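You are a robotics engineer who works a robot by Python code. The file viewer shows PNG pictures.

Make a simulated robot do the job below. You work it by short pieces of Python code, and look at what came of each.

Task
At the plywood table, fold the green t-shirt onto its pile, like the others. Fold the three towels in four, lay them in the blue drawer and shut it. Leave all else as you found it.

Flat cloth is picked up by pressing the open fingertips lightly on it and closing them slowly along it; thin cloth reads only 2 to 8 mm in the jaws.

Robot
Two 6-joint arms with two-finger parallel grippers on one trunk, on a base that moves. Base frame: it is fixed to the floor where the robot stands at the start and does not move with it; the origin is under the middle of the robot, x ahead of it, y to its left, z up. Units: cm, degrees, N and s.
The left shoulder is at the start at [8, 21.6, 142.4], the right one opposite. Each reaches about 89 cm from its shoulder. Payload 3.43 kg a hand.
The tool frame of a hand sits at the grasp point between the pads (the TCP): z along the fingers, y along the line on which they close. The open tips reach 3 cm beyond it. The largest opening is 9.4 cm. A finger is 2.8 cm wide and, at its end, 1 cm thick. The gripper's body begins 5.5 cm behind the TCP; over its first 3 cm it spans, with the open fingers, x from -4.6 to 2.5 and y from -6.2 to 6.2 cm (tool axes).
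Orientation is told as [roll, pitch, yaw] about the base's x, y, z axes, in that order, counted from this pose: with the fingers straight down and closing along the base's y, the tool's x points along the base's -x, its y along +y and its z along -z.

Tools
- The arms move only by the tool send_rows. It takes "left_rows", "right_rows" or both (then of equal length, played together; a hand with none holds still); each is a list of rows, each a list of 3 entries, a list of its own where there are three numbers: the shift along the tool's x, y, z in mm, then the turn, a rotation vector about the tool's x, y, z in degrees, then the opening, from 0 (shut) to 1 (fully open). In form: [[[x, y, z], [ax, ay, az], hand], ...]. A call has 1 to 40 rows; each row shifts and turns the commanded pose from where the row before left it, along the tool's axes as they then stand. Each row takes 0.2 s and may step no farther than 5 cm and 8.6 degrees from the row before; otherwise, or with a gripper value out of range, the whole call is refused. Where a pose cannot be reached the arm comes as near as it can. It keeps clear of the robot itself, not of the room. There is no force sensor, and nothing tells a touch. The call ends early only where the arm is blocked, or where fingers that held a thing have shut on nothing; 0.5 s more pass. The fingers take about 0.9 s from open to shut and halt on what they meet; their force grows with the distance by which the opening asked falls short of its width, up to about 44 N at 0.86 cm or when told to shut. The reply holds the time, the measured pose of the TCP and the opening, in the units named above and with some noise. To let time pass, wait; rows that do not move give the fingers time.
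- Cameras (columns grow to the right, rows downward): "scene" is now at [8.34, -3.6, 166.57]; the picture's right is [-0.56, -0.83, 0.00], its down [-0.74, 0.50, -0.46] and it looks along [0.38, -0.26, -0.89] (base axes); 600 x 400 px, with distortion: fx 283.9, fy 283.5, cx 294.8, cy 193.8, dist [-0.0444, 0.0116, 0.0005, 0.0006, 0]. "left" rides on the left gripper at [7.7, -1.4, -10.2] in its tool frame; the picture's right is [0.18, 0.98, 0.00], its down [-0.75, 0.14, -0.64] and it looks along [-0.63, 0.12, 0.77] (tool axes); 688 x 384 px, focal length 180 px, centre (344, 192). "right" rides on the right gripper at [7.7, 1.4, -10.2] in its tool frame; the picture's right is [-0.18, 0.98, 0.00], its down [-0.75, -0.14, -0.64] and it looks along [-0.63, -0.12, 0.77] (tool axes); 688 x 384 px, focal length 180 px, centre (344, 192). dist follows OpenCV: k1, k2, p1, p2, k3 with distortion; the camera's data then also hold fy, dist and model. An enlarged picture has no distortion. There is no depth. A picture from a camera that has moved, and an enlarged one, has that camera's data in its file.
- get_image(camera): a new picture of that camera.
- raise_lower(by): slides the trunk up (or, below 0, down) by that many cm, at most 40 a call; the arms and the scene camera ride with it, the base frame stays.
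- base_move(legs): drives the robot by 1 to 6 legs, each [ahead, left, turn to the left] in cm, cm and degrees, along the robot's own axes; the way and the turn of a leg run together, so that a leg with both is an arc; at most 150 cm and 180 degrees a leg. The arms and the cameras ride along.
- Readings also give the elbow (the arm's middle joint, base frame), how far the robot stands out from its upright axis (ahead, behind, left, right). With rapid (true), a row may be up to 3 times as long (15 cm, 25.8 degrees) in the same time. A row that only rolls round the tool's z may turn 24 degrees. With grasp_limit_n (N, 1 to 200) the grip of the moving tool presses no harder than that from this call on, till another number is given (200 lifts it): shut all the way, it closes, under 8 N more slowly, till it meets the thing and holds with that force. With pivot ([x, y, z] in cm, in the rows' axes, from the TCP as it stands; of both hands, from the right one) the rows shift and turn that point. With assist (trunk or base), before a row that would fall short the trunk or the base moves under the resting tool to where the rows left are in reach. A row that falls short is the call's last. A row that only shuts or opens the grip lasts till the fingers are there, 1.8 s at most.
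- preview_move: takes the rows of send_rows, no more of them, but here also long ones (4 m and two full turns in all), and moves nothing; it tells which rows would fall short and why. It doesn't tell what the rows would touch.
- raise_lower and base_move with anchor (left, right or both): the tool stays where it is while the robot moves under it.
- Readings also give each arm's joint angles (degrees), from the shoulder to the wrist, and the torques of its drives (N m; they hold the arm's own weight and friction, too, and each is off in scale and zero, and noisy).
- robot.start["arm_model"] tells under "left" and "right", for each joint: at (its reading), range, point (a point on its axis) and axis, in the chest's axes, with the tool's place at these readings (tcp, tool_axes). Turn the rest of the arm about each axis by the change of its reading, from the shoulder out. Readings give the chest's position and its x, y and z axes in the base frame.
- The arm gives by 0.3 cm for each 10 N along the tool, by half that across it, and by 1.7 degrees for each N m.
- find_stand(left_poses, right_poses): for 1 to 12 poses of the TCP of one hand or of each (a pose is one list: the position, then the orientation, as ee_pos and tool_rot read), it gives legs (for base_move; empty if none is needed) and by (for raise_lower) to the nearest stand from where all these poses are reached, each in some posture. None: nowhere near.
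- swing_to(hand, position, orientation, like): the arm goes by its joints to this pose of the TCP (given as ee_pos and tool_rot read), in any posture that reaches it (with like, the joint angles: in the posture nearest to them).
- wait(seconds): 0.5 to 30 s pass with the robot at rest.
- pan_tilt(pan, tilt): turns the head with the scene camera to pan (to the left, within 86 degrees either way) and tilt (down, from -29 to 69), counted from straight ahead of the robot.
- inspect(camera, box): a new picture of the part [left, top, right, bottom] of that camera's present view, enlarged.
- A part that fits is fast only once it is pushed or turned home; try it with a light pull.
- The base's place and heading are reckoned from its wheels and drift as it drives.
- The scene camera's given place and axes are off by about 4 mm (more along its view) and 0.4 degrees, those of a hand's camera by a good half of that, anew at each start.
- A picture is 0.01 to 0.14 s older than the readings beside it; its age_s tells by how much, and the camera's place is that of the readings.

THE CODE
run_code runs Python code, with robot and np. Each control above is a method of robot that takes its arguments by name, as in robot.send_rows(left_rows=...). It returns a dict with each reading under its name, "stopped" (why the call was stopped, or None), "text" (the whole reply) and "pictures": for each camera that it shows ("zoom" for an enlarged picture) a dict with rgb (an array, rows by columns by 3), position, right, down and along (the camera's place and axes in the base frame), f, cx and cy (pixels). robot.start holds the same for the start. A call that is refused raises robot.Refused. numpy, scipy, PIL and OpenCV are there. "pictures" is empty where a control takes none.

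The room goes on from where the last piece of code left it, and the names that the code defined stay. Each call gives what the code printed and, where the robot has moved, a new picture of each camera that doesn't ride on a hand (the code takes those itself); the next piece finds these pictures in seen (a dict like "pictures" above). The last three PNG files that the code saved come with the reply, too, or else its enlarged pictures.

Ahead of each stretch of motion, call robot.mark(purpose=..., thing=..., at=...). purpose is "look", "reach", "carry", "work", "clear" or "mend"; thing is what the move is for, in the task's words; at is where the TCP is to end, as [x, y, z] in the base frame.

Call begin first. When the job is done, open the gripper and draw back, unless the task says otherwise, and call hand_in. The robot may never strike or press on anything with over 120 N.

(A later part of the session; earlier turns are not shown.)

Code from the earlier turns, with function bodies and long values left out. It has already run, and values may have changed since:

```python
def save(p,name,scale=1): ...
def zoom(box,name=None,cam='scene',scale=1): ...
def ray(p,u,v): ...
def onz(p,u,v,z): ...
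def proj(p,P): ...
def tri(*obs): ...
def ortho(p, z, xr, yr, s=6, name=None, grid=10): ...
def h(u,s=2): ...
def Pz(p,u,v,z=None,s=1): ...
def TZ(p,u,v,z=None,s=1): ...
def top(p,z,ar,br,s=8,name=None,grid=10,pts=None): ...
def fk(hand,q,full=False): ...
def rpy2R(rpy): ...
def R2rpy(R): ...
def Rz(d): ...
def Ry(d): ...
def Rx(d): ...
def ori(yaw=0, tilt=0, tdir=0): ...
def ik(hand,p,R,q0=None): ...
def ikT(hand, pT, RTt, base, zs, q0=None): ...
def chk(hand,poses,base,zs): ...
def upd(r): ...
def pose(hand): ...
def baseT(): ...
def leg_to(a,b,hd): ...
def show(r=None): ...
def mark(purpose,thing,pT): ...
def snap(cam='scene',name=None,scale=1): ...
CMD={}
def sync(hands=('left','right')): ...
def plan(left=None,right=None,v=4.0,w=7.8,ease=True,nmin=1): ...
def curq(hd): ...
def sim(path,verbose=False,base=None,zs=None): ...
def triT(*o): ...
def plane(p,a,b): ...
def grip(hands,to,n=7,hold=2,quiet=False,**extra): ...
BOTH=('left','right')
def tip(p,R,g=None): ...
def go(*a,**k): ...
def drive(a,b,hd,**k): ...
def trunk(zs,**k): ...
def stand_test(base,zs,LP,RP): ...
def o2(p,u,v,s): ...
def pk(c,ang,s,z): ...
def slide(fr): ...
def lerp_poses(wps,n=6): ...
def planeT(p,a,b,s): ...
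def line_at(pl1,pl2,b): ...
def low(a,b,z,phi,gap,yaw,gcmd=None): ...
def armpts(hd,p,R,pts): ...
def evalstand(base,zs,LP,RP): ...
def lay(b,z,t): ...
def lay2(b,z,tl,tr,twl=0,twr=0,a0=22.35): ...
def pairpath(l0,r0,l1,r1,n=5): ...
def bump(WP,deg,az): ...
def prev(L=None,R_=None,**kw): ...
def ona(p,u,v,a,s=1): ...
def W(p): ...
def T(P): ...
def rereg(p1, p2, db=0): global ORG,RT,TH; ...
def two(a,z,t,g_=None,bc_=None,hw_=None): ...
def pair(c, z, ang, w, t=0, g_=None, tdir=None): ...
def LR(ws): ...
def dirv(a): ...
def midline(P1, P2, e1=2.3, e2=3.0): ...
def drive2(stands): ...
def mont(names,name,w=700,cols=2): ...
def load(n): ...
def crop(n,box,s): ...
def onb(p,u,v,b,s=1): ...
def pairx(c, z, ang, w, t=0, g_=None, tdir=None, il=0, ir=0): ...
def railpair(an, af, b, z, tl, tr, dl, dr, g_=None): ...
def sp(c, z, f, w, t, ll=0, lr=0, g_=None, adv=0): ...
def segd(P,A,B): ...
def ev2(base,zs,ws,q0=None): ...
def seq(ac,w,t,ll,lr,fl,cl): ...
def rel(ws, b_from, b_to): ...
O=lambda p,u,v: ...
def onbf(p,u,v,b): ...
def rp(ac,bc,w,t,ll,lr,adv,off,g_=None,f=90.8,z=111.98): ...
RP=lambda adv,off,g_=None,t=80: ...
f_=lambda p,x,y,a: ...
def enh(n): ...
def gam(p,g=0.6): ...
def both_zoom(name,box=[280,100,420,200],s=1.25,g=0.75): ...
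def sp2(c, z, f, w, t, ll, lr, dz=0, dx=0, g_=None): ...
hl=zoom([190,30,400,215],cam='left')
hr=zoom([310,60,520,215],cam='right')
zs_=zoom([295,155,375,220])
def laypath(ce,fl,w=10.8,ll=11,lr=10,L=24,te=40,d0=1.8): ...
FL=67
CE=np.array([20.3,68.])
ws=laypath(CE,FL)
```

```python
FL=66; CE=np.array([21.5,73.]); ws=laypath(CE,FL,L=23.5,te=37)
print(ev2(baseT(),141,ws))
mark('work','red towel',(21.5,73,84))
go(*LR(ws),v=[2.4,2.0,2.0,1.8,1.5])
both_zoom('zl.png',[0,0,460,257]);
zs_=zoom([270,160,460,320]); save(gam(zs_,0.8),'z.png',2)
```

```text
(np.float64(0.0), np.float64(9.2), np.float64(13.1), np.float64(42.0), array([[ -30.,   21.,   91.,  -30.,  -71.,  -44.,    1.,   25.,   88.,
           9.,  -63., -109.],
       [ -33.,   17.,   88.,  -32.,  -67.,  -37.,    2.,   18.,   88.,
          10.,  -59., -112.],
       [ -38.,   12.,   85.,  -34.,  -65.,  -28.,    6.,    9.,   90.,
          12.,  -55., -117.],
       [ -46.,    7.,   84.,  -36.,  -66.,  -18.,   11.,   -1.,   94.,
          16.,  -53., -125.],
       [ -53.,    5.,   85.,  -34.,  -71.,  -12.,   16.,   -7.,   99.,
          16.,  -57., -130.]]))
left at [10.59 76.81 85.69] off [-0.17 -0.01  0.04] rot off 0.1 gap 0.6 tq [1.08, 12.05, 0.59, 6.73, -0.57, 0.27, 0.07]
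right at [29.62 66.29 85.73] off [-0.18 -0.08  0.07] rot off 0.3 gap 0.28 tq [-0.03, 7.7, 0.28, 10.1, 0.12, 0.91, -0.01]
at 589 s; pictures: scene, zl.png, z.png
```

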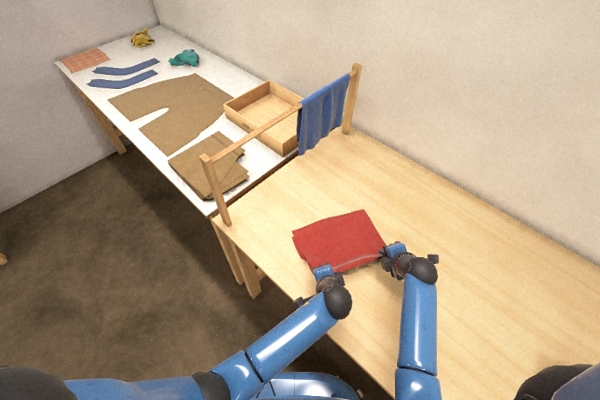

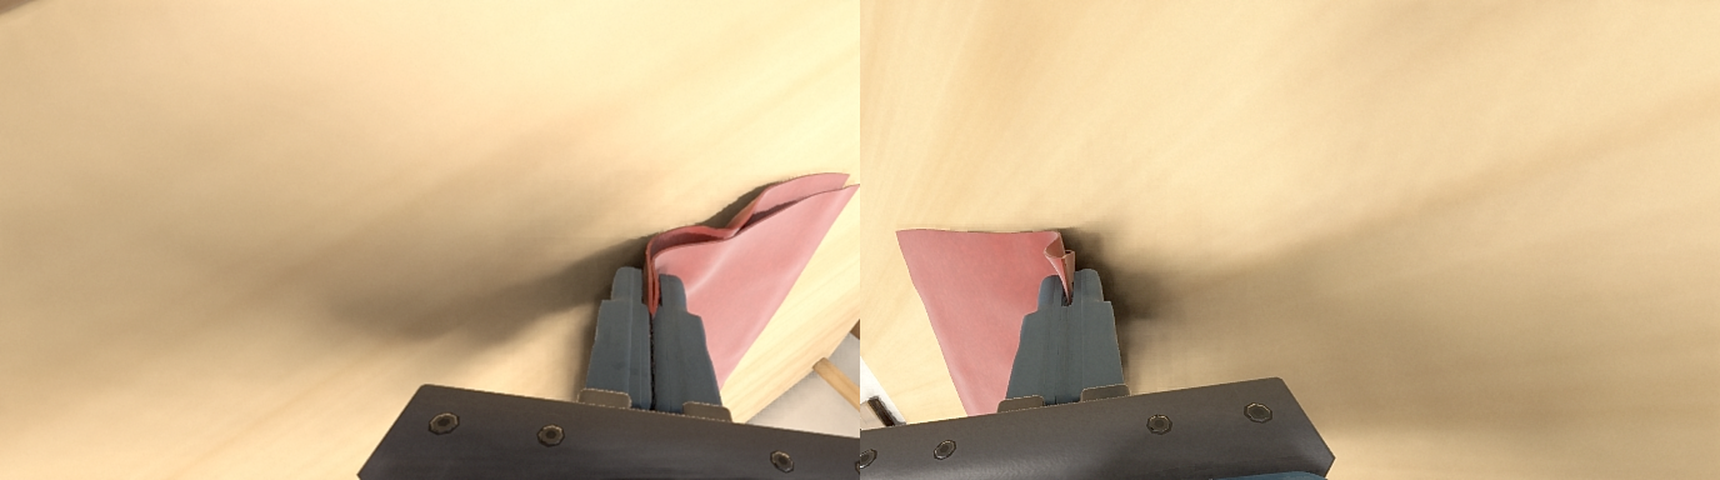

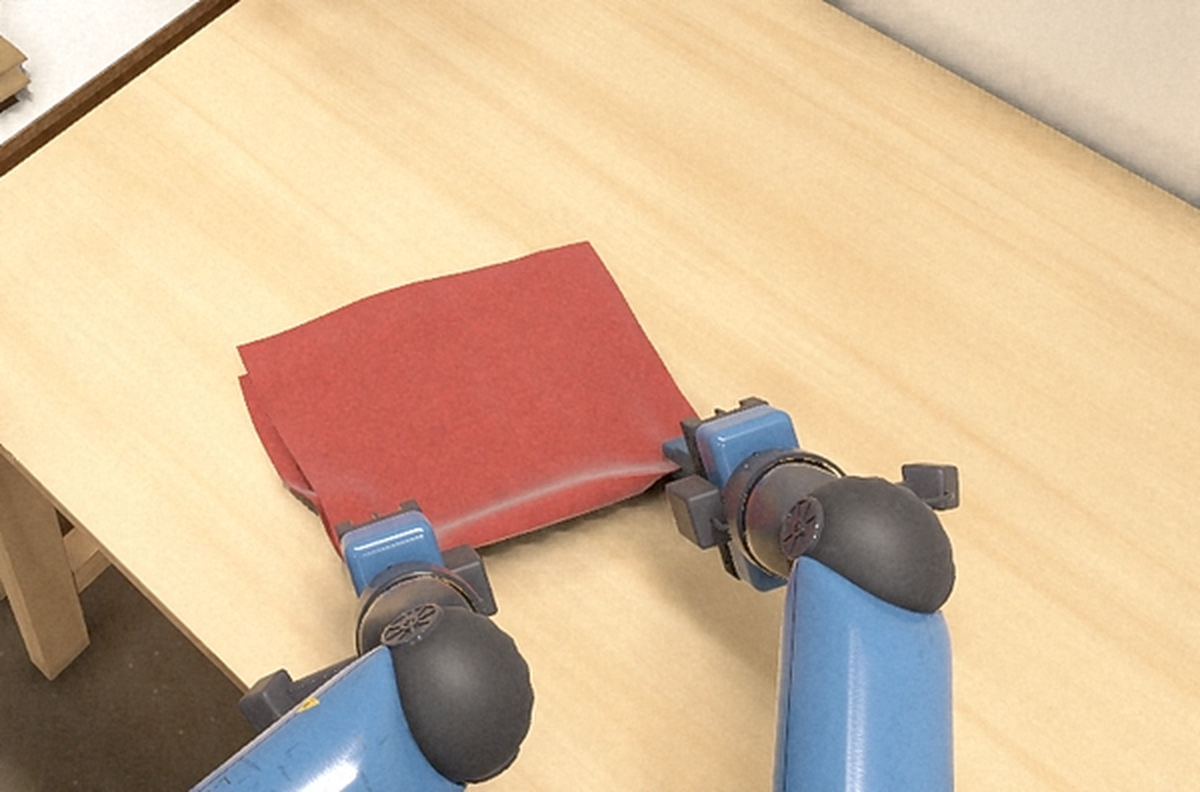

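```python
d=np.array([np.cos(np.radians(FL)),np.sin(np.radians(FL))])
mark('clear','red towel',(20,69,92))
w0=sp2(CE,83.9,FL,10.8,37,11,10,0,1.8,2.2)
go([w0[0]],[w0[1]],nmin=5)
ws=[sp2(CE-2.2*d,85.6,FL,10.8,35,11,10,0,1.8,2.6),sp2(CE-3.2*d+[0.8,0],89,FL-2,10.8,27,10,9,0,1.4,3.5),sp2(CE-2*d+[1,0],95,FL-10,10.8,18,6,6,0,0,5.2)]
print(ev2(baseT(),141,ws))
go(*LR(ws),v=[1.2,2,3])
zs_=zoom([270,160,460,320]); save(gam(zs_,0.8),'z.png',2)
```

```text
left at [10.58 76.79 86.29] off [-0.18 -0.04  0.04] rot off 0.2 gap 2.2 tq [0.77, 11.64, 0.68, 6.92, -0.68, 0.32, 0.12]
right at [29.64 66.31 86.29] off [-0.16 -0.07  0.03] rot off 0.3 gap 2.25 tq [0.24, 7.43, 0.27, 10.07, 0.19, 1.0, -0.06]
(np.float64(0.0), np.float64(8.7), np.float64(29.2), np.float64(14.0), array([[ -55.,    4.,   92.,  -32.,  -77.,  -13.,   18.,   -9.,  106.,
          15.,  -63., -130.],
       [ -52.,    7.,   98.,  -22.,  -86.,  -22.,   17.,   -5.,  111.,
           9.,  -79., -125.],
       [ -45.,   14.,  102.,  -12., -101.,  -37.,   13.,    4.,  115.,
           2., -100., -114.]]))
left at [11.75 76.57 97.9 ] off [-0.21 -0.05  0.06] rot off 0.1 gap 5.2 tq [0.36, 13.67, 0.65, 6.32, -0.34, 0.35, 0.17]
right at [29.65 64.45 97.91] off [-0.22 -0.1   0.07] rot off 0.4 gap 5.25 tq [-0.16, 10.27, 0.3, 9.06, -0.09, 0.49, -0.02]
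at 593 s; pictures: scene, z.png
```

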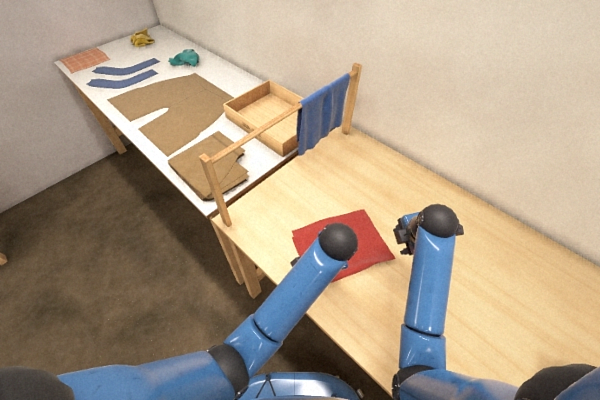

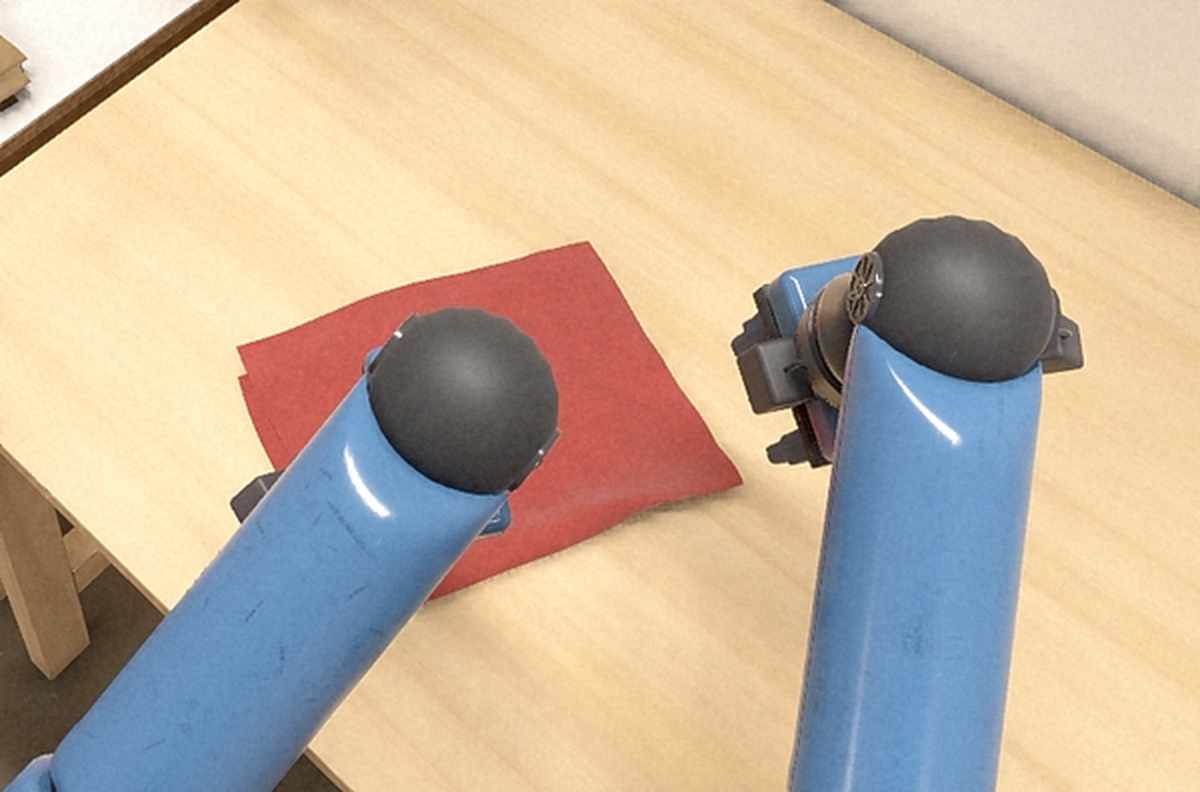

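```python
pl=snap('left','l.png',2); prr=snap('right','r.png',2)
A=top(pl,82.3,(0,48),(58,104),s=14,grid=5); B=top(prr,82.3,(0,48),(58,104),s=14,grid=5); C=top(zs_,82.3,(0,48),(58,104),s=14,grid=5)
save(np.hstack([A,B,C]),'m.png')
```

```text
at 593 s; pictures: l.png, r.png, m.png
```

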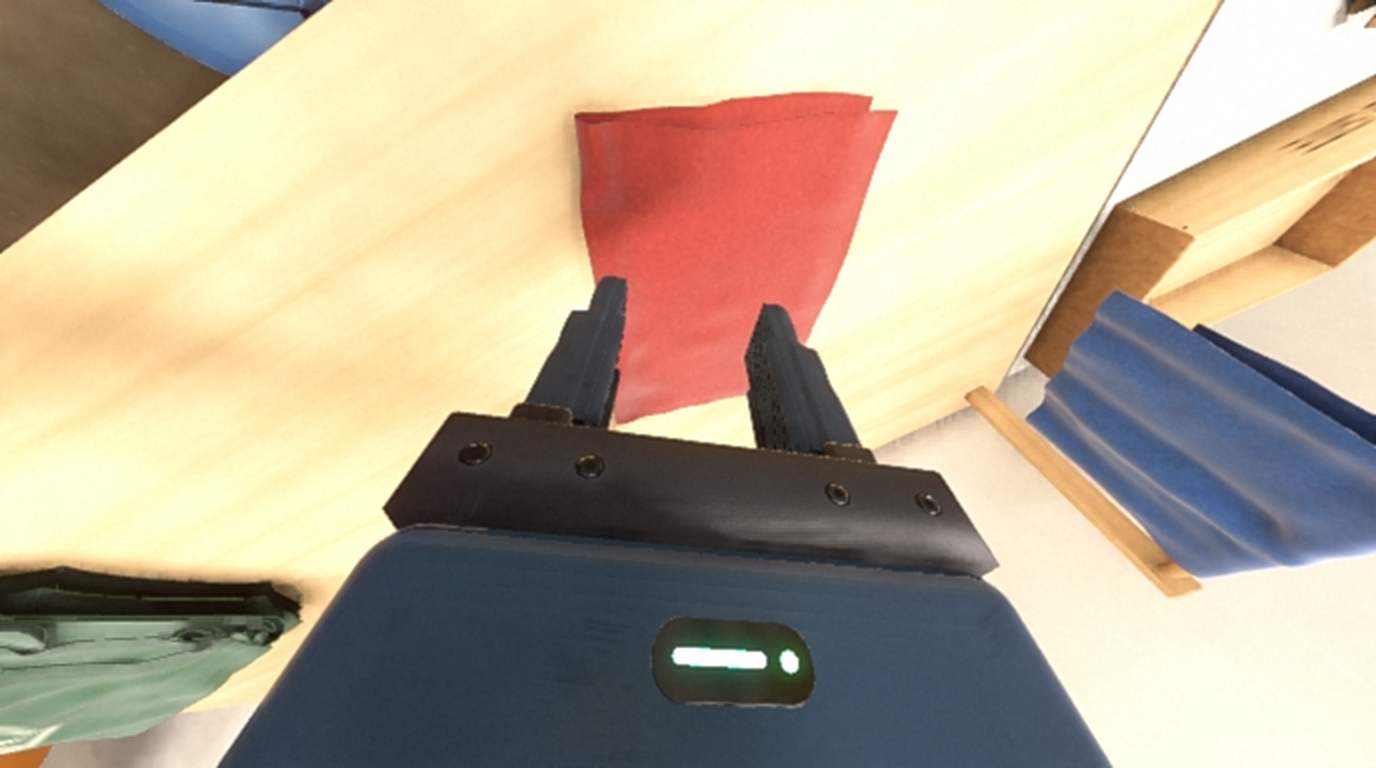

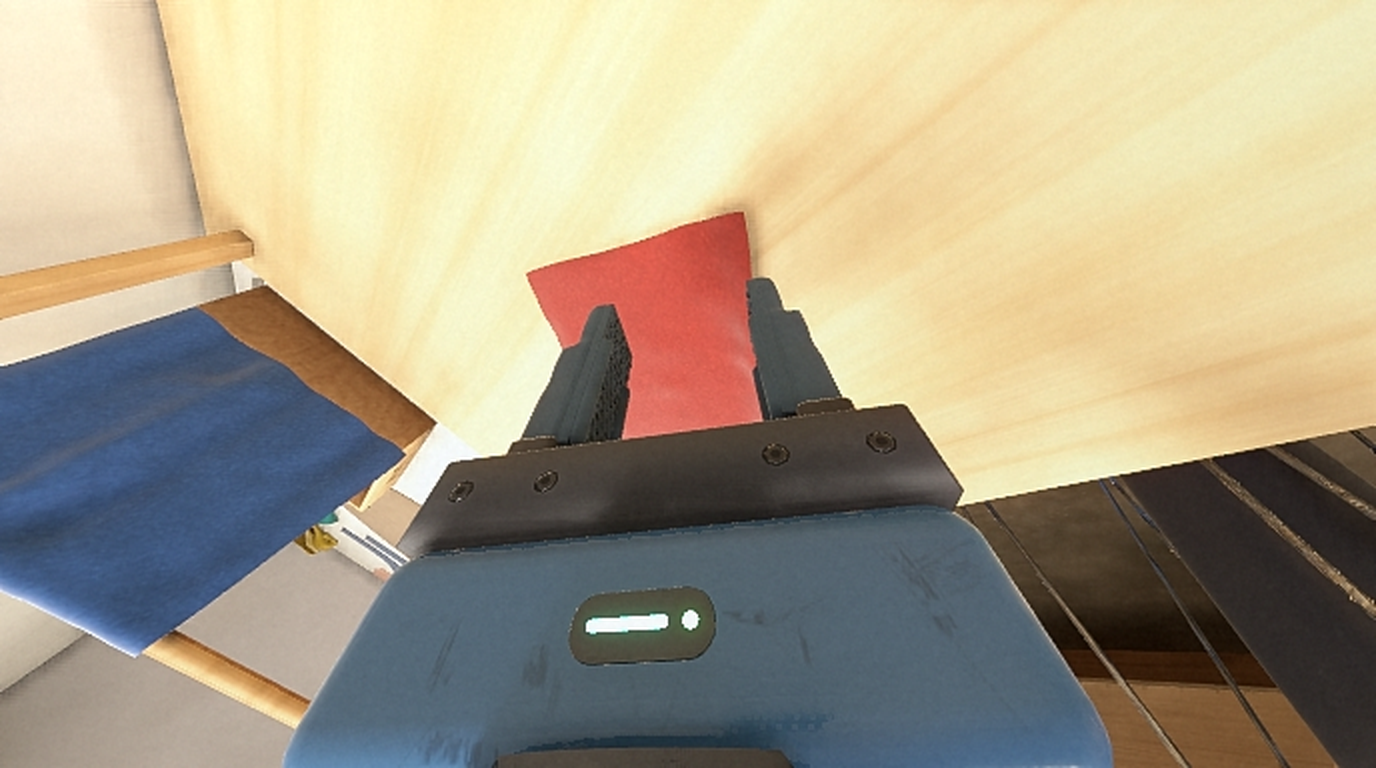

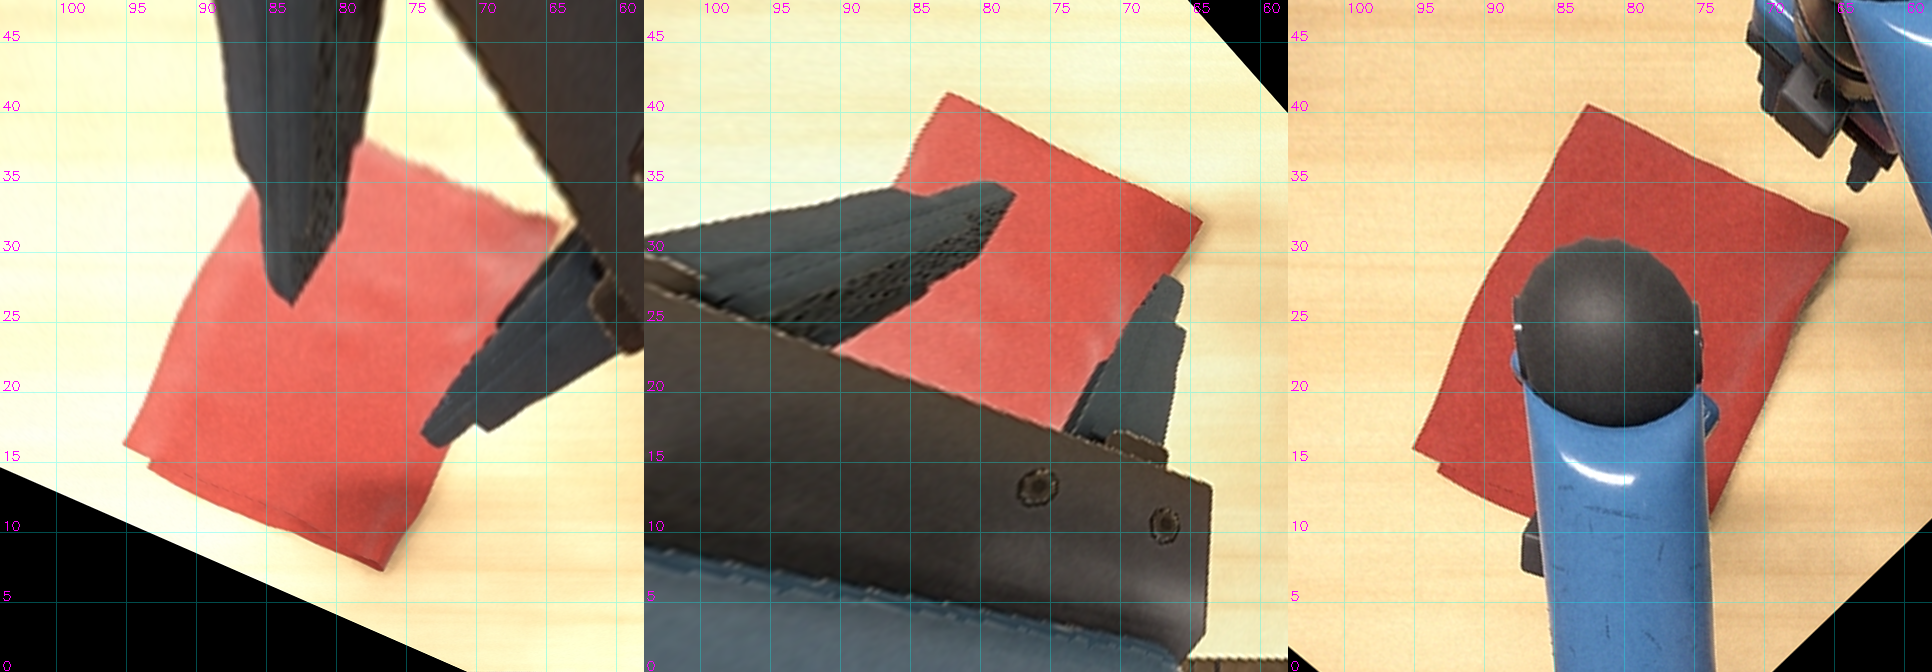

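```python
c,ang,w=midline((19.7,70.5),(28.3,89.7),2.5,3.3); print(c,ang,w)
def cur(): return tuple((CMD[hd][0],CMD[hd][1],None) for hd in ('left','right'))
for il,ir,t,td in ((2,2.5,0,None),(2,2.5,5,30),(0,5,0,None),(0,5,6,40)):
    ws=[pairx(c,88,ang,w,t,5.2,td,il,ir),pairx(c,82,ang,w,t,5.2,td,il,ir)]
    print(il,ir,t,ev2(baseT(),141,ws))
for base in ((-26.7,52.7,20),(-26,62,10),(-26,66,0)):
    print(base,ev2(base,141,[pairx(c,88,ang,w,0,5.2,None,2,2.5),pairx(c,82,ang,w,0,5.2,None,2,2.5)]))
print(ev2(baseT(),141,[cur()]))
```

```text
[23.83648683 79.73494734] 65.87159706973213 7.619030373565806
2 2.5 0 (np.float64(4.3), np.float64(5.3), np.float64(19.3), np.float64(10.0), array([[ -31.,   59.,   12.,    2.,  -70., -127.,   -4.,    7.,  101.,
           1., -105.,  -18.],
       [ -31.,   55.,   12.,    2.,  -63., -127.,   -4.,    6.,   91.,
           1.,  -95.,  -18.]]))
2 2.5 5 (np.float64(2.9), np.float64(5.5), np.float64(19.5), np.float64(10.0), array([[ -32.,   59.,   12.,    0.,  -67., -126.,   -5.,    4.,  104.,
          -1., -101.,  -17.],
       [ -32.,   54.,   12.,    0.,  -59., -126.,   -5.,    3.,   94.,
          -1.,  -90.,  -17.]]))
0 5 0 (np.float64(3.9), np.float64(5.7), np.float64(19.5), np.float64(10.0), array([[ -32.,   59.,   12.,    0.,  -69., -126.,   -4.,    5.,  102.,
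           2., -103.,  -18.],
       [ -32.,   54.,   12.,    0.,  -62., -126.,   -4.,    4.,   93.,
           2.,  -92.,  -18.]]))
0 5 6 (np.float64(2.5), np.float64(5.8), np.float64(19.9), np.float64(10.0), array([[ -33.,   59.,   12.,   -3.,  -66., -123.,   -5.,    1.,  106.,
           1.,  -97.,  -18.],
       [ -33.,   54.,   12.,   -3.,  -58., -123.,   -5.,    1.,   97.,
           1.,  -86.,  -18.]]))
(-26.7, 52.7, 20) (np.float64(0.0), np.float64(4.5), np.float64(19.3), np.float64(16.0), array([[  -8.,   34.,   60.,    2.,  -95., -126.,  -29.,   22.,   80.,
           1.,  -99.,  -17.],
       [  -8.,   36.,   46.,    2.,  -83., -127.,  -29.,   22.,   69.,
           1.,  -88.,  -17.]]))
(-26, 62, 10) (np.float64(0.0), np.float64(6.2), np.float64(19.3), np.float64(13.0), array([[  -7.,   23.,   78.,    2., -102., -117.,  -31.,   17.,   87.,
           1., -102.,  -25.],
       [  -7.,   23.,   67.,    2.,  -91., -117.,  -31.,   16.,   77.,
           1.,  -91.,  -25.]]))
(-26, 66, 0) (np.float64(0.0), np.float64(6.7), np.float64(17.7), np.float64(10.0), array([[  -0.,   16.,   88.,    2., -105., -113.,  -36.,   19.,   84.,
           1., -101.,  -30.],
       [  -0.,   16.,   78.,    2.,  -95., -114.,  -36.,   19.,   73.,
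           1.,  -90.,  -30.]]))
(np.float64(0.0), np.float64(10.7), np.float64(29.2), np.float64(14.0), array([[ -45.,   14.,  102.,  -12., -101.,  -37.,   13.,    3.,  115.,
           2., -100., -114.]]))
at 593 s; pictures: none, as the robot has not moved
```

```python
mark('reach','red towel',(27,86.7,85))
drive(-26,65,6)
hv=pairx(c,88.5,ang,w,0,5.2,None,2,2.5)
L,R=pairpath(*[(x[0],x[1]) for x in cur()],hv[0],hv[1],3)
print(ev2(baseT(),141,list(zip(L,R))))
ps=zoom([150,130,370,300]); 
go(L,R,v=4.0)
pl=snap('left','l.png',2); prr=snap('right','r.png',2)
tp=[tuple((pose(hd)[0]+3*pose(hd)[1][:,2])[:2]) for hd in BOTH]
A=top(pl,82.3,(0,48),(58,104),s=14,grid=5,pts=tp); B=top(prr,82.3,(0,48),(58,104),s=14,grid=5,pts=tp); C=top(ps,82.3,(0,48),(58,104),s=14,grid=5,pts=tp)
save(np.hstack([A,B,C]),'m.png')
```

```text
base [-25.8  64.5   6.6]
(np.float64(0.0), np.float64(6.6), np.float64(18.1), np.float64(8.0), array([[ -29.,   11.,  103.,   -1., -101.,  -64.,   -5.,    3.,  114.,
          -5., -105.,  -84.],
       [ -15.,   15.,   95.,    4., -104.,  -90.,  -20.,    8.,  104.,
          -4., -107.,  -54.],
       [  -6.,   20.,   83.,    2., -104., -114.,  -31.,   16.,   89.,
           1., -103.,  -28.]]))
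left at [26.96 86.85 91.56] off [-0.04  0.06  0.06] rot off 0.1 gap 5.2 tq [0.59, 15.69, 0.71, 6.8, -0.11, 0.04, 0.18]
right at [20.64 72.7  91.54] off [-0.03  0.04  0.04] rot off 0.2 gap 5.25 tq [0.71, 14.61, 0.23, 8.95, 0.05, 0.17, -0.1]
at 598 s; pictures: scene, l.png, r.png, m.png
```

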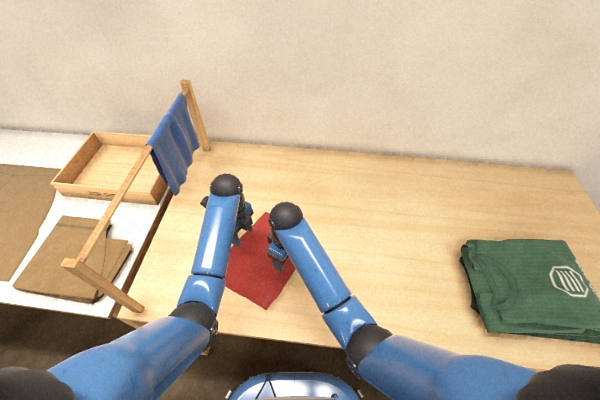

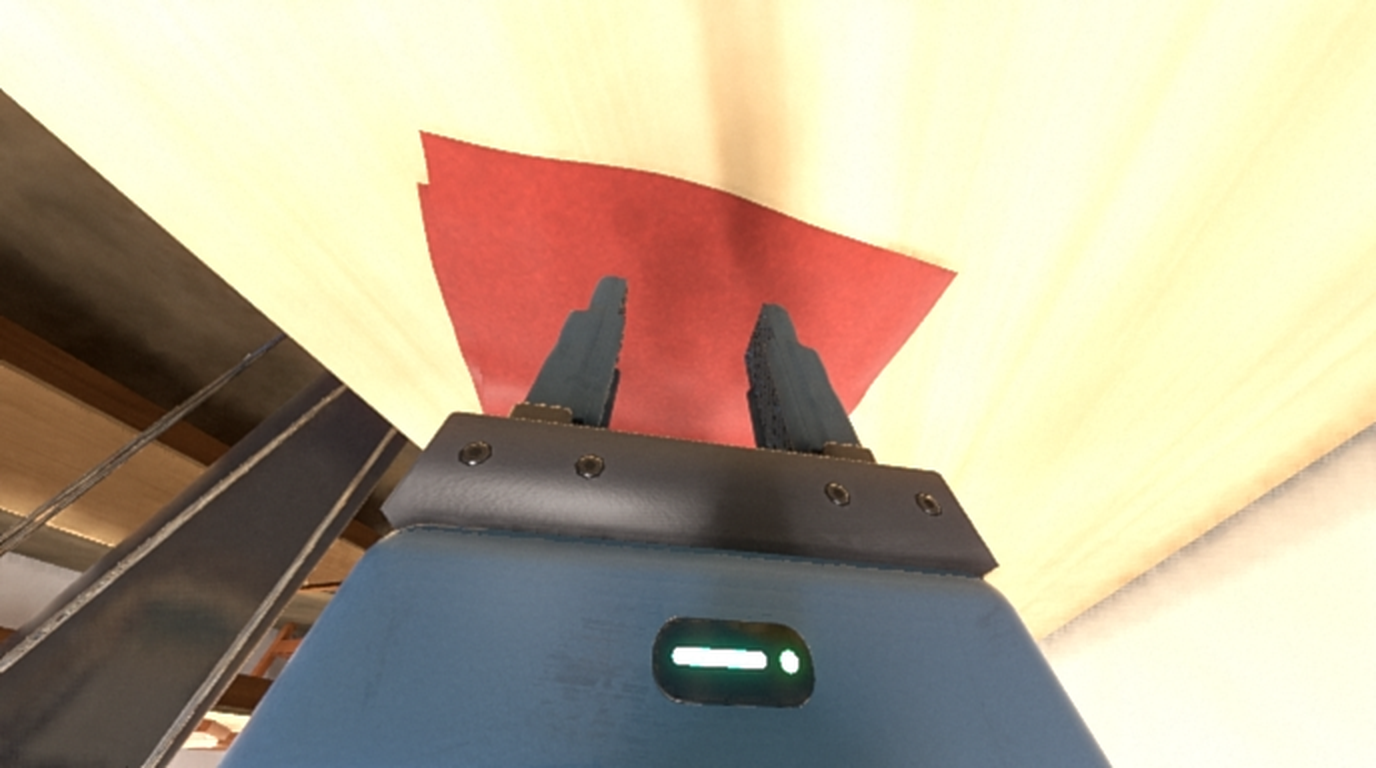

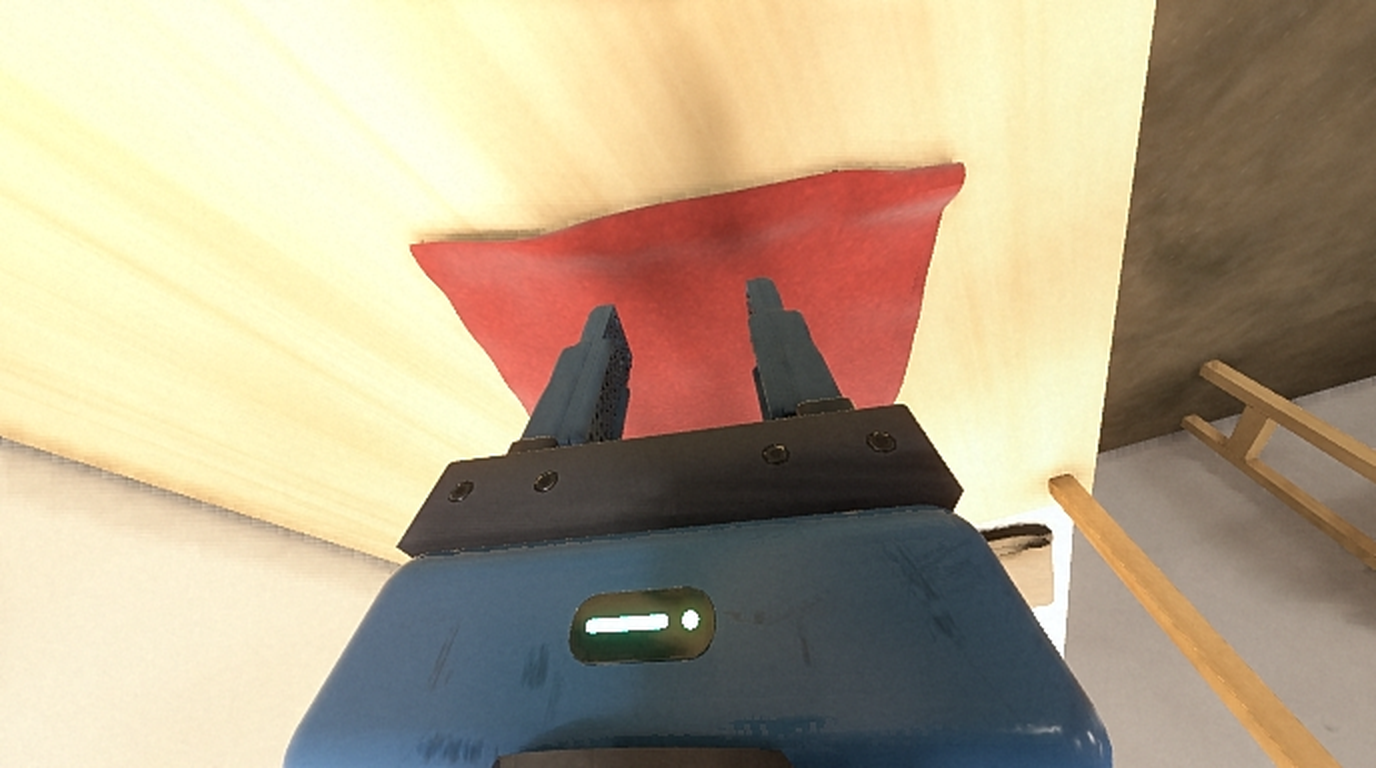

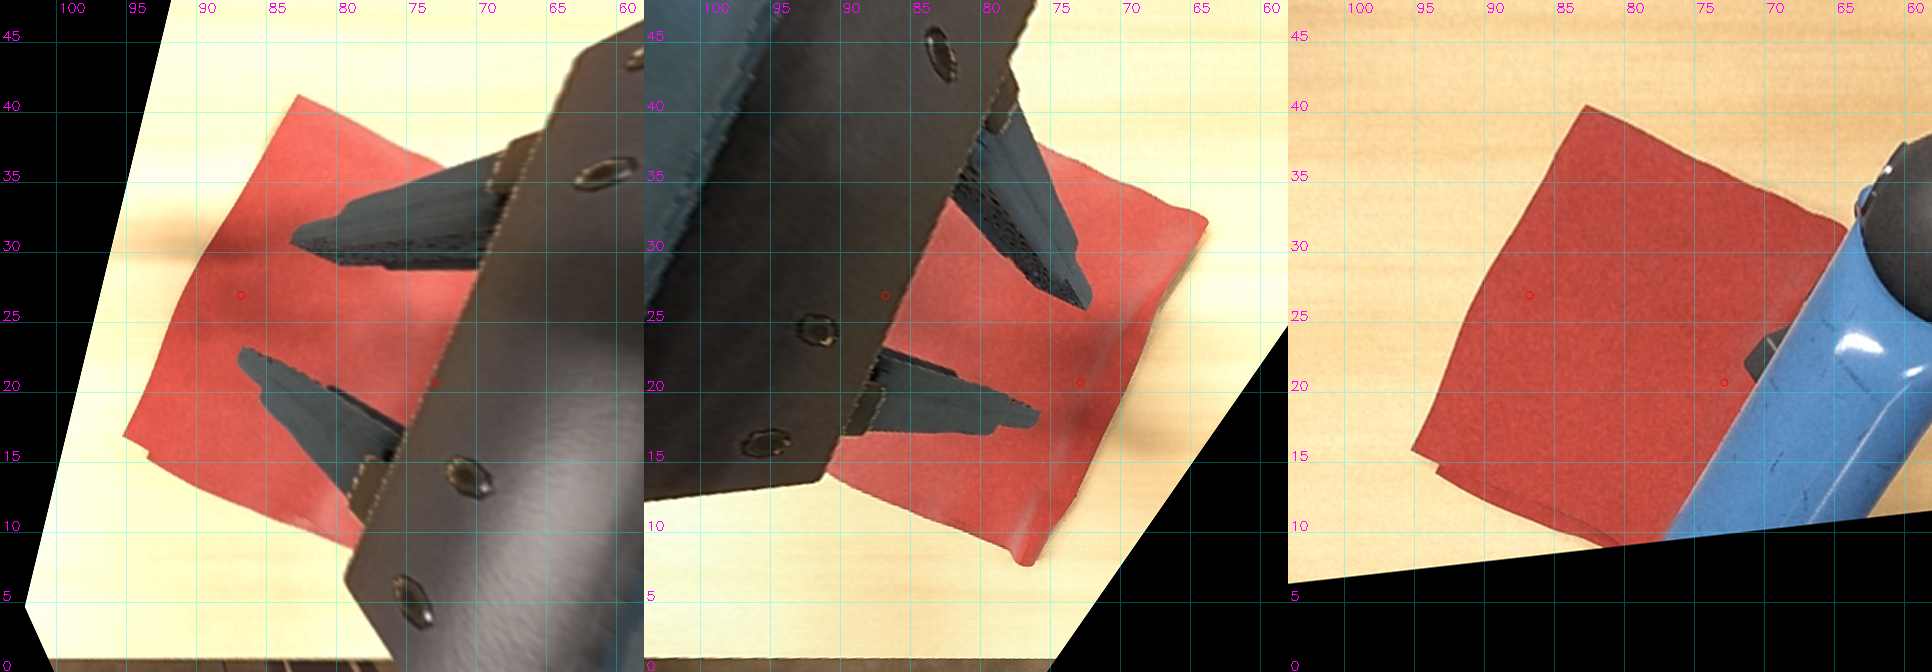

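```python
u=np.array([0.913,-0.409]); v=np.array([0.409,0.913])
PL=np.array([27.0,86.8])+0.4*u-0.55*v; PR=np.array([20.7,72.8])+0.3*u-0.25*v
c=(PL+PR)/2; ang=np.degrees(np.arctan2(*(PL-PR)[::-1])); w=np.linalg.norm(PL-PR)/2; print(c,ang,w)
mark('reach','red towel',(*PL,85))
ws=[pairx(c,83.5,ang,w,0,5.2,None,2,2.5),pairx(c,81.98,ang,w,0,5.2,None,2,2.5)]
go(*LR(ws),v=[2,0.6]); 
both_zoom('zl.png',[230,90,450,215])
mark('work','red towel',(*PL,85))
grip(BOTH,0,n=10,hold=2)
both_zoom('zr.png',[230,90,450,215]);
```

```text
[24.00595 79.29165] 65.38952646835074 7.526288012692577
left at [27.19 86.31 85.26] off [0.   0.08 0.28] rot off 0.3 gap 5.2 tq [0.6, 14.26, 0.62, 4.63, 0.04, -0.16, 0.12]
right at [20.8  72.44 85.26] off [-0.02  0.11  0.28] rot off 0.3 gap 5.25 tq [0.01, 12.3, 0.23, 6.62, 0.03, 0.03, -0.08]
{'left': (0.97, array([0.01, 0.02, 0.29])), 'right': (0.55, array([0.02, 0.16, 0.33]))} t 608.4
at 608 s; pictures: scene, zl.png, zr.png
```

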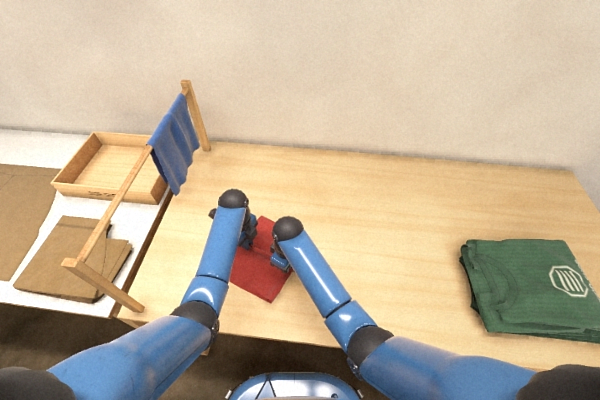

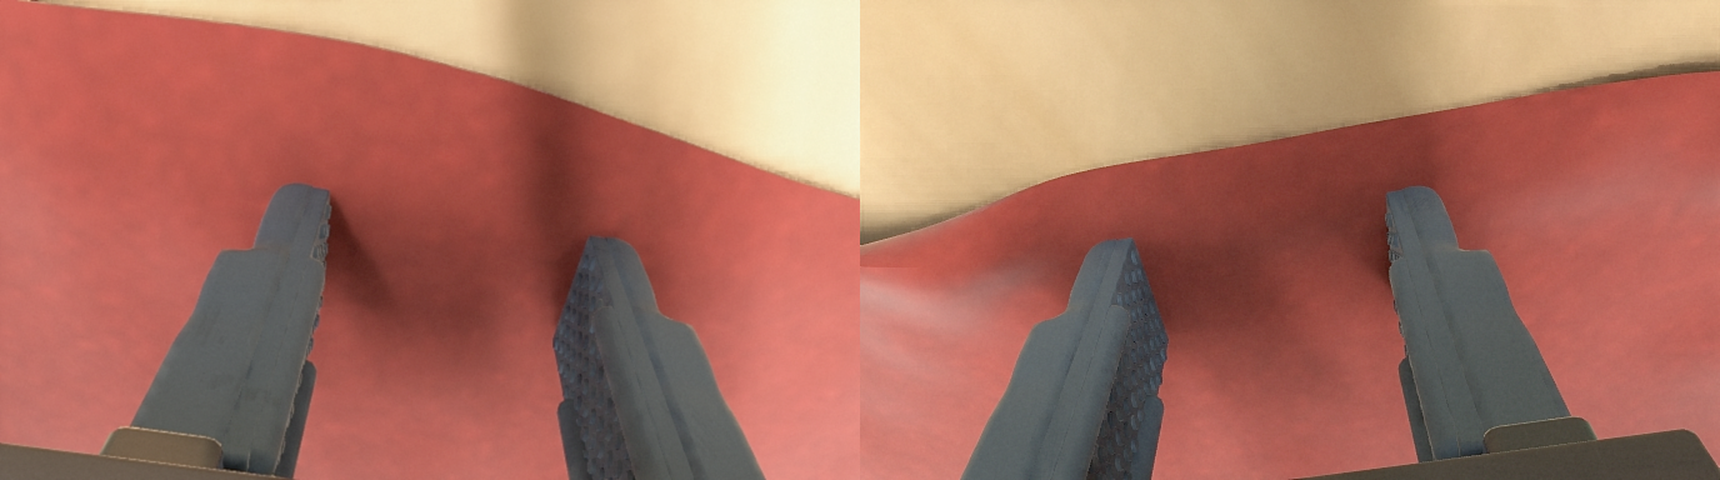

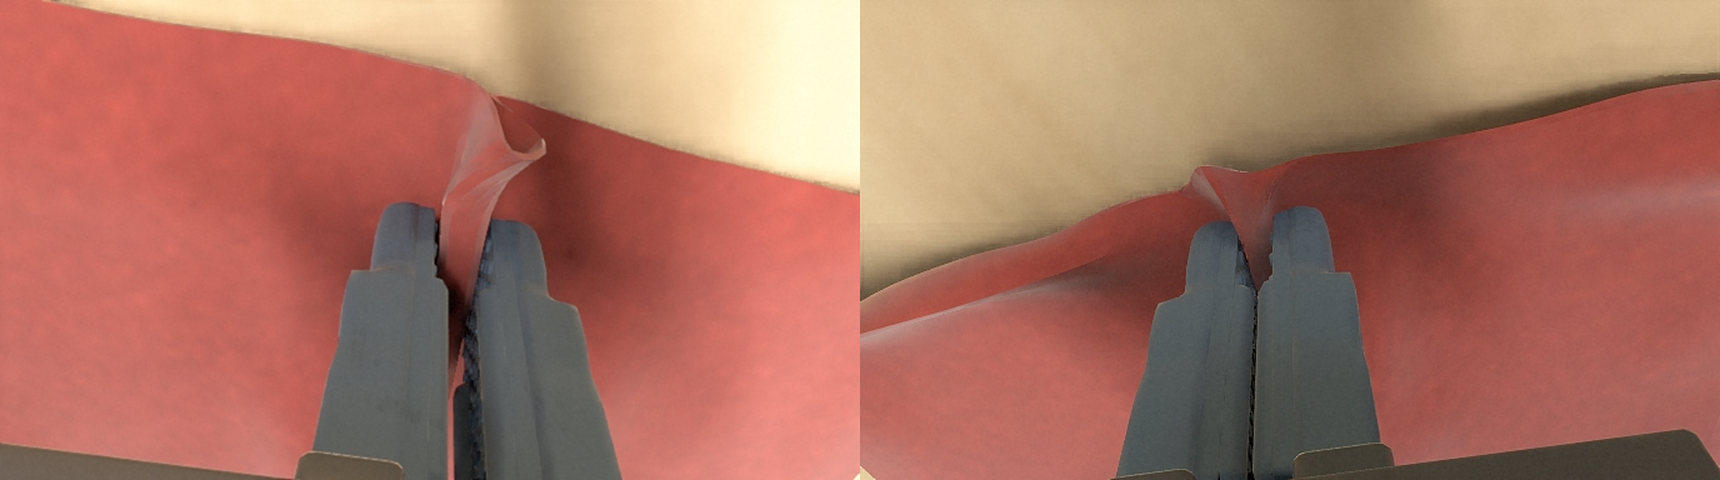

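```python
mark('mend','red towel',(*(PL+0.55*u),85))
grip(['left'],5.2,n=8,hold=1)
lw=pairx(c,81.98,ang,w,0,5.2,None,2,2.5)[0]
sh=np.array([*(0.55*u),0]); up=np.array([0,0,0.9])
go([(lw[0]+up+0.3*sh,lw[1],5.2),(lw[0]+up*0.7+sh,lw[1],5.2),(lw[0]+sh,lw[1],5.2)],None,v=0.5)
a1=zoom([230,90,450,215],cam='left')
grip(['left'],0,n=10,hold=2)
a2=zoom([230,90,450,215],cam='left'); save(np.hstack([gam(a1,.75),gam(a2,.75)]),'zl.png',1.25)
```

```text
{'left': (5.2, array([0.02, 0.01, 0.27]))} t 616.2
left at [27.7  86.09 85.23] off [0.01 0.08 0.25] rot off 0.1 gap 5.22 tq [1.07, 15.01, 0.54, 4.82, -0.06, 0.34, 0.08]
{'left': (0.95, array([0.03, 0.02, 0.31]))} t 622.2
at 622 s; pictures: scene, zl.png
```

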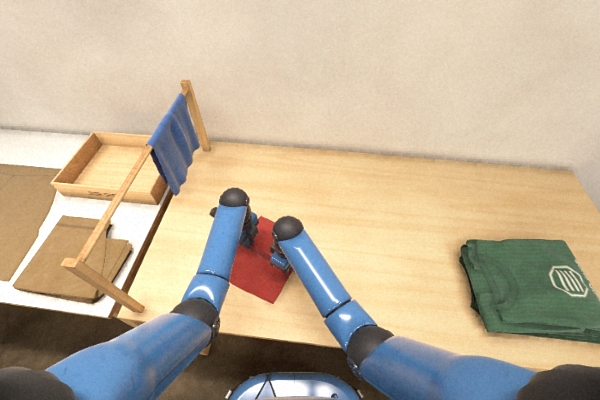

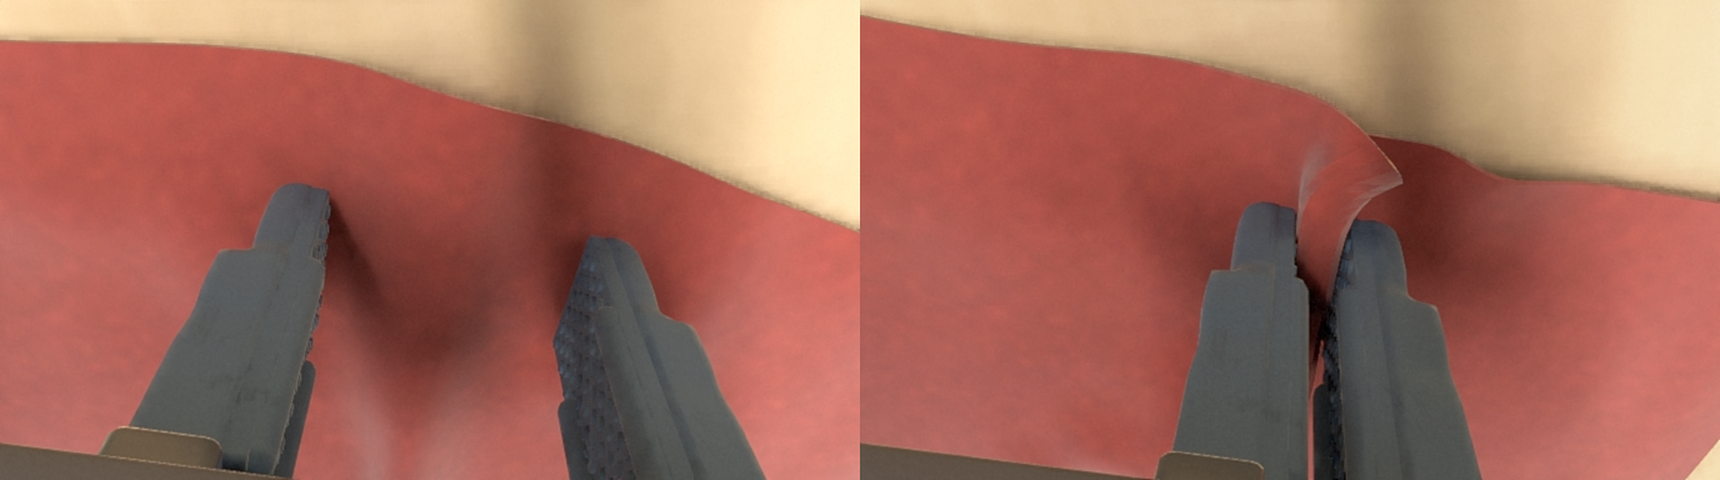

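```python
PL=PL+0.55*u
c=(PL+PR)/2; ang=np.degrees(np.arctan2(*(PL-PR)[::-1])); w=np.linalg.norm(PL-PR)/2
mark('work','red towel',(*PL,88))
a0=zoom([310,105,390,170],cam='left')
go(*LR([pairx(c,85.2,ang,w,0,0,None,2,2.5)]),v=0.7)
a1=zoom([310,105,390,170],cam='left'); save(np.hstack([gam(a0,.7),gam(a1,.7)]),'zr.png',1.25)
both_zoom('zl.png',[200,60,480,215]);
zs_=zoom([200,190,330,310]); save(gam(zs_,0.8),'z.png',1.5)
```

```text
left at [27.73 86.1  88.18] off [ 0.04  0.1  -0.02] rot off 0.2 gap 0.4 tq [1.03, 16.97, 0.56, 6.87, -0.07, -0.09, 0.1]
right at [20.84 72.43 88.2 ] off [0.03 0.09 0.  ] rot off 0.1 gap 0.23 tq [0.32, 14.63, 0.22, 8.78, -0.01, 0.06, -0.03]
at 624 s; pictures: scene, zr.png, zl.png, z.png
```

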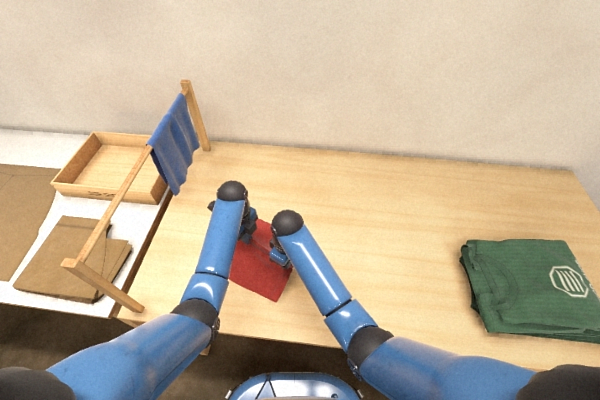

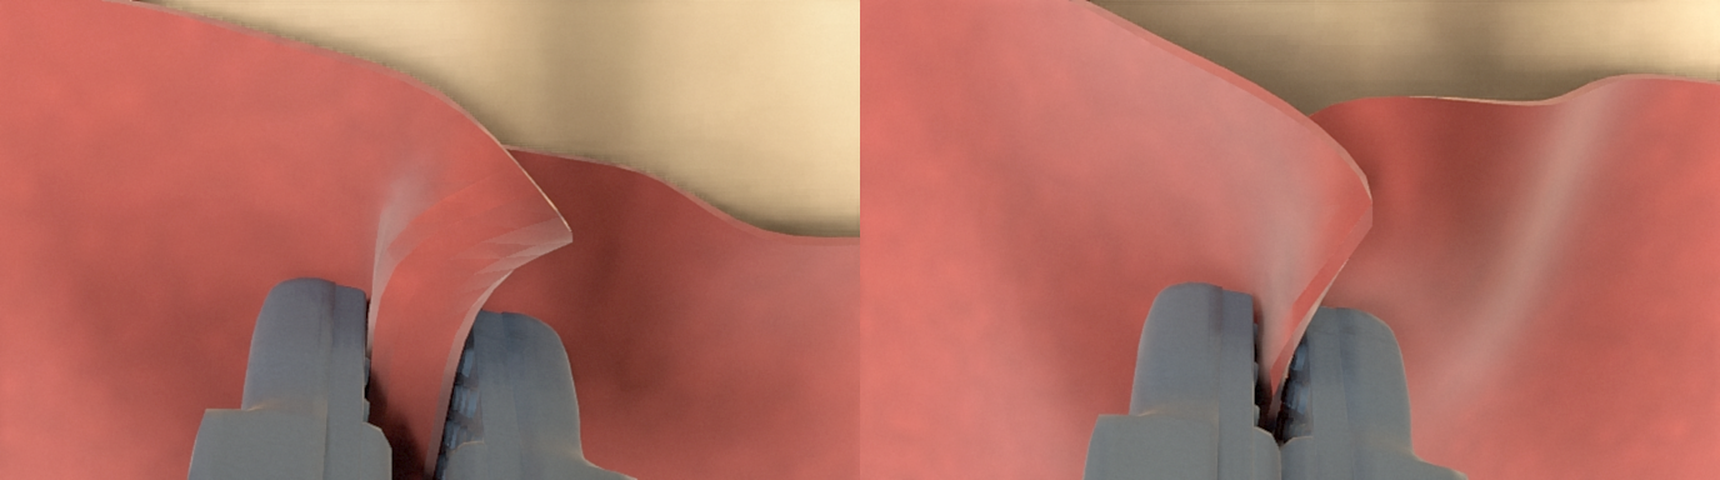

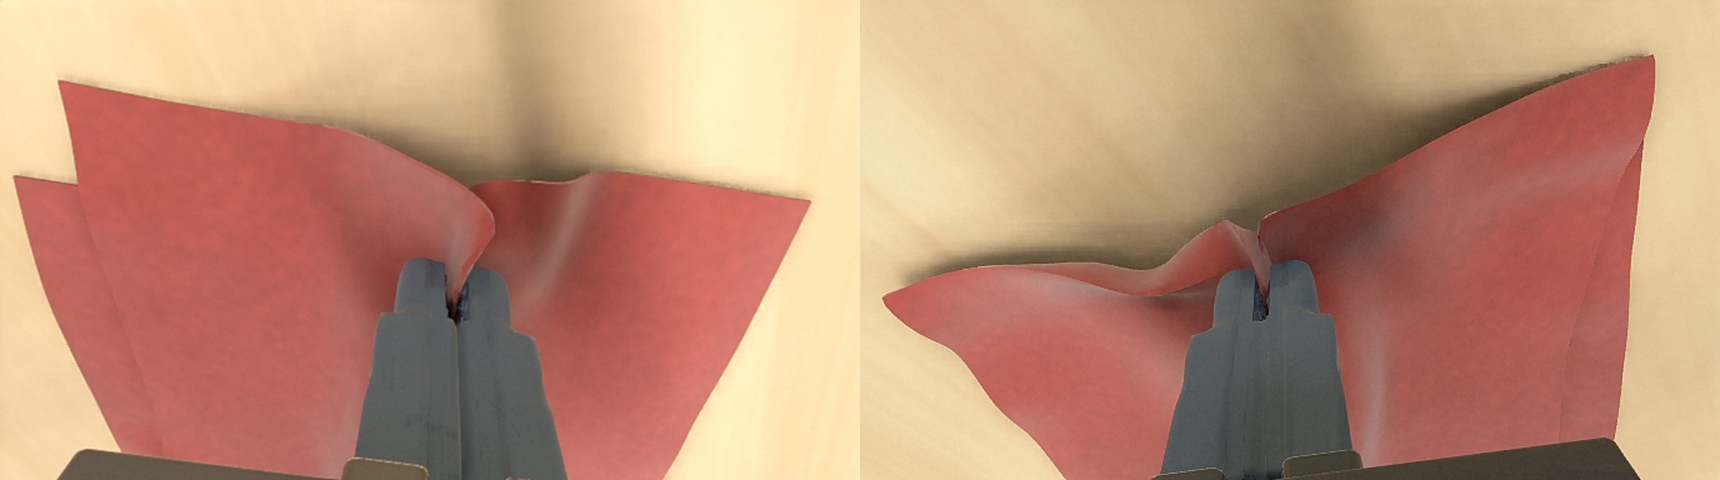

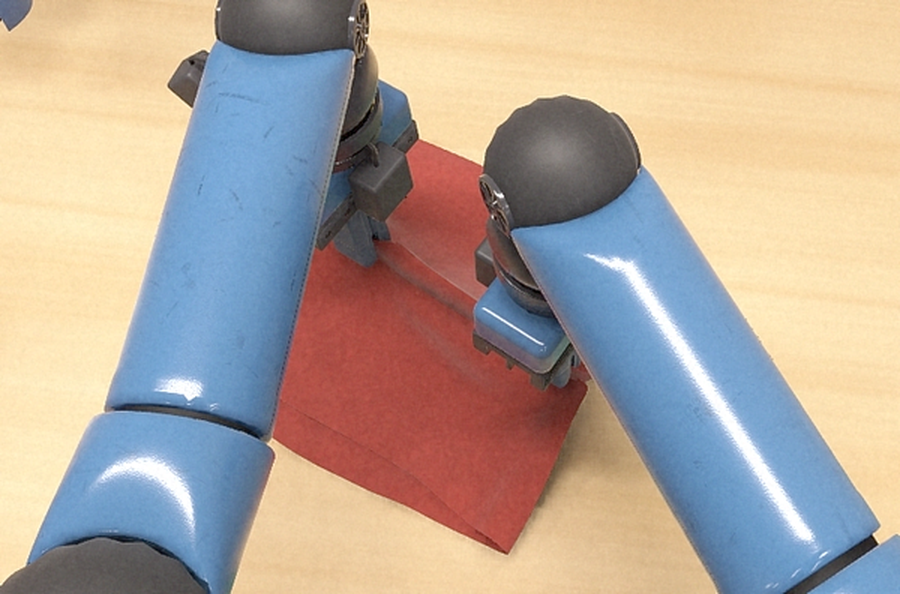

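```python
pl=snap('left'); prr=snap('right')
A=top(pl,82.2,(0,48),(58,104),s=14,grid=5); B=top(prr,82.2,(0,48),(58,104),s=14,grid=5); C=top(zs_,82.2,(0,48),(58,104),s=14,grid=5)
save(np.hstack([A,B,C]),'m.png')
a1=zoom([290,80,430,170],cam='left'); save(gam(a1,.55),'zl.png',2)
```

```text
at 624 s; pictures: m.png, zl.png
```

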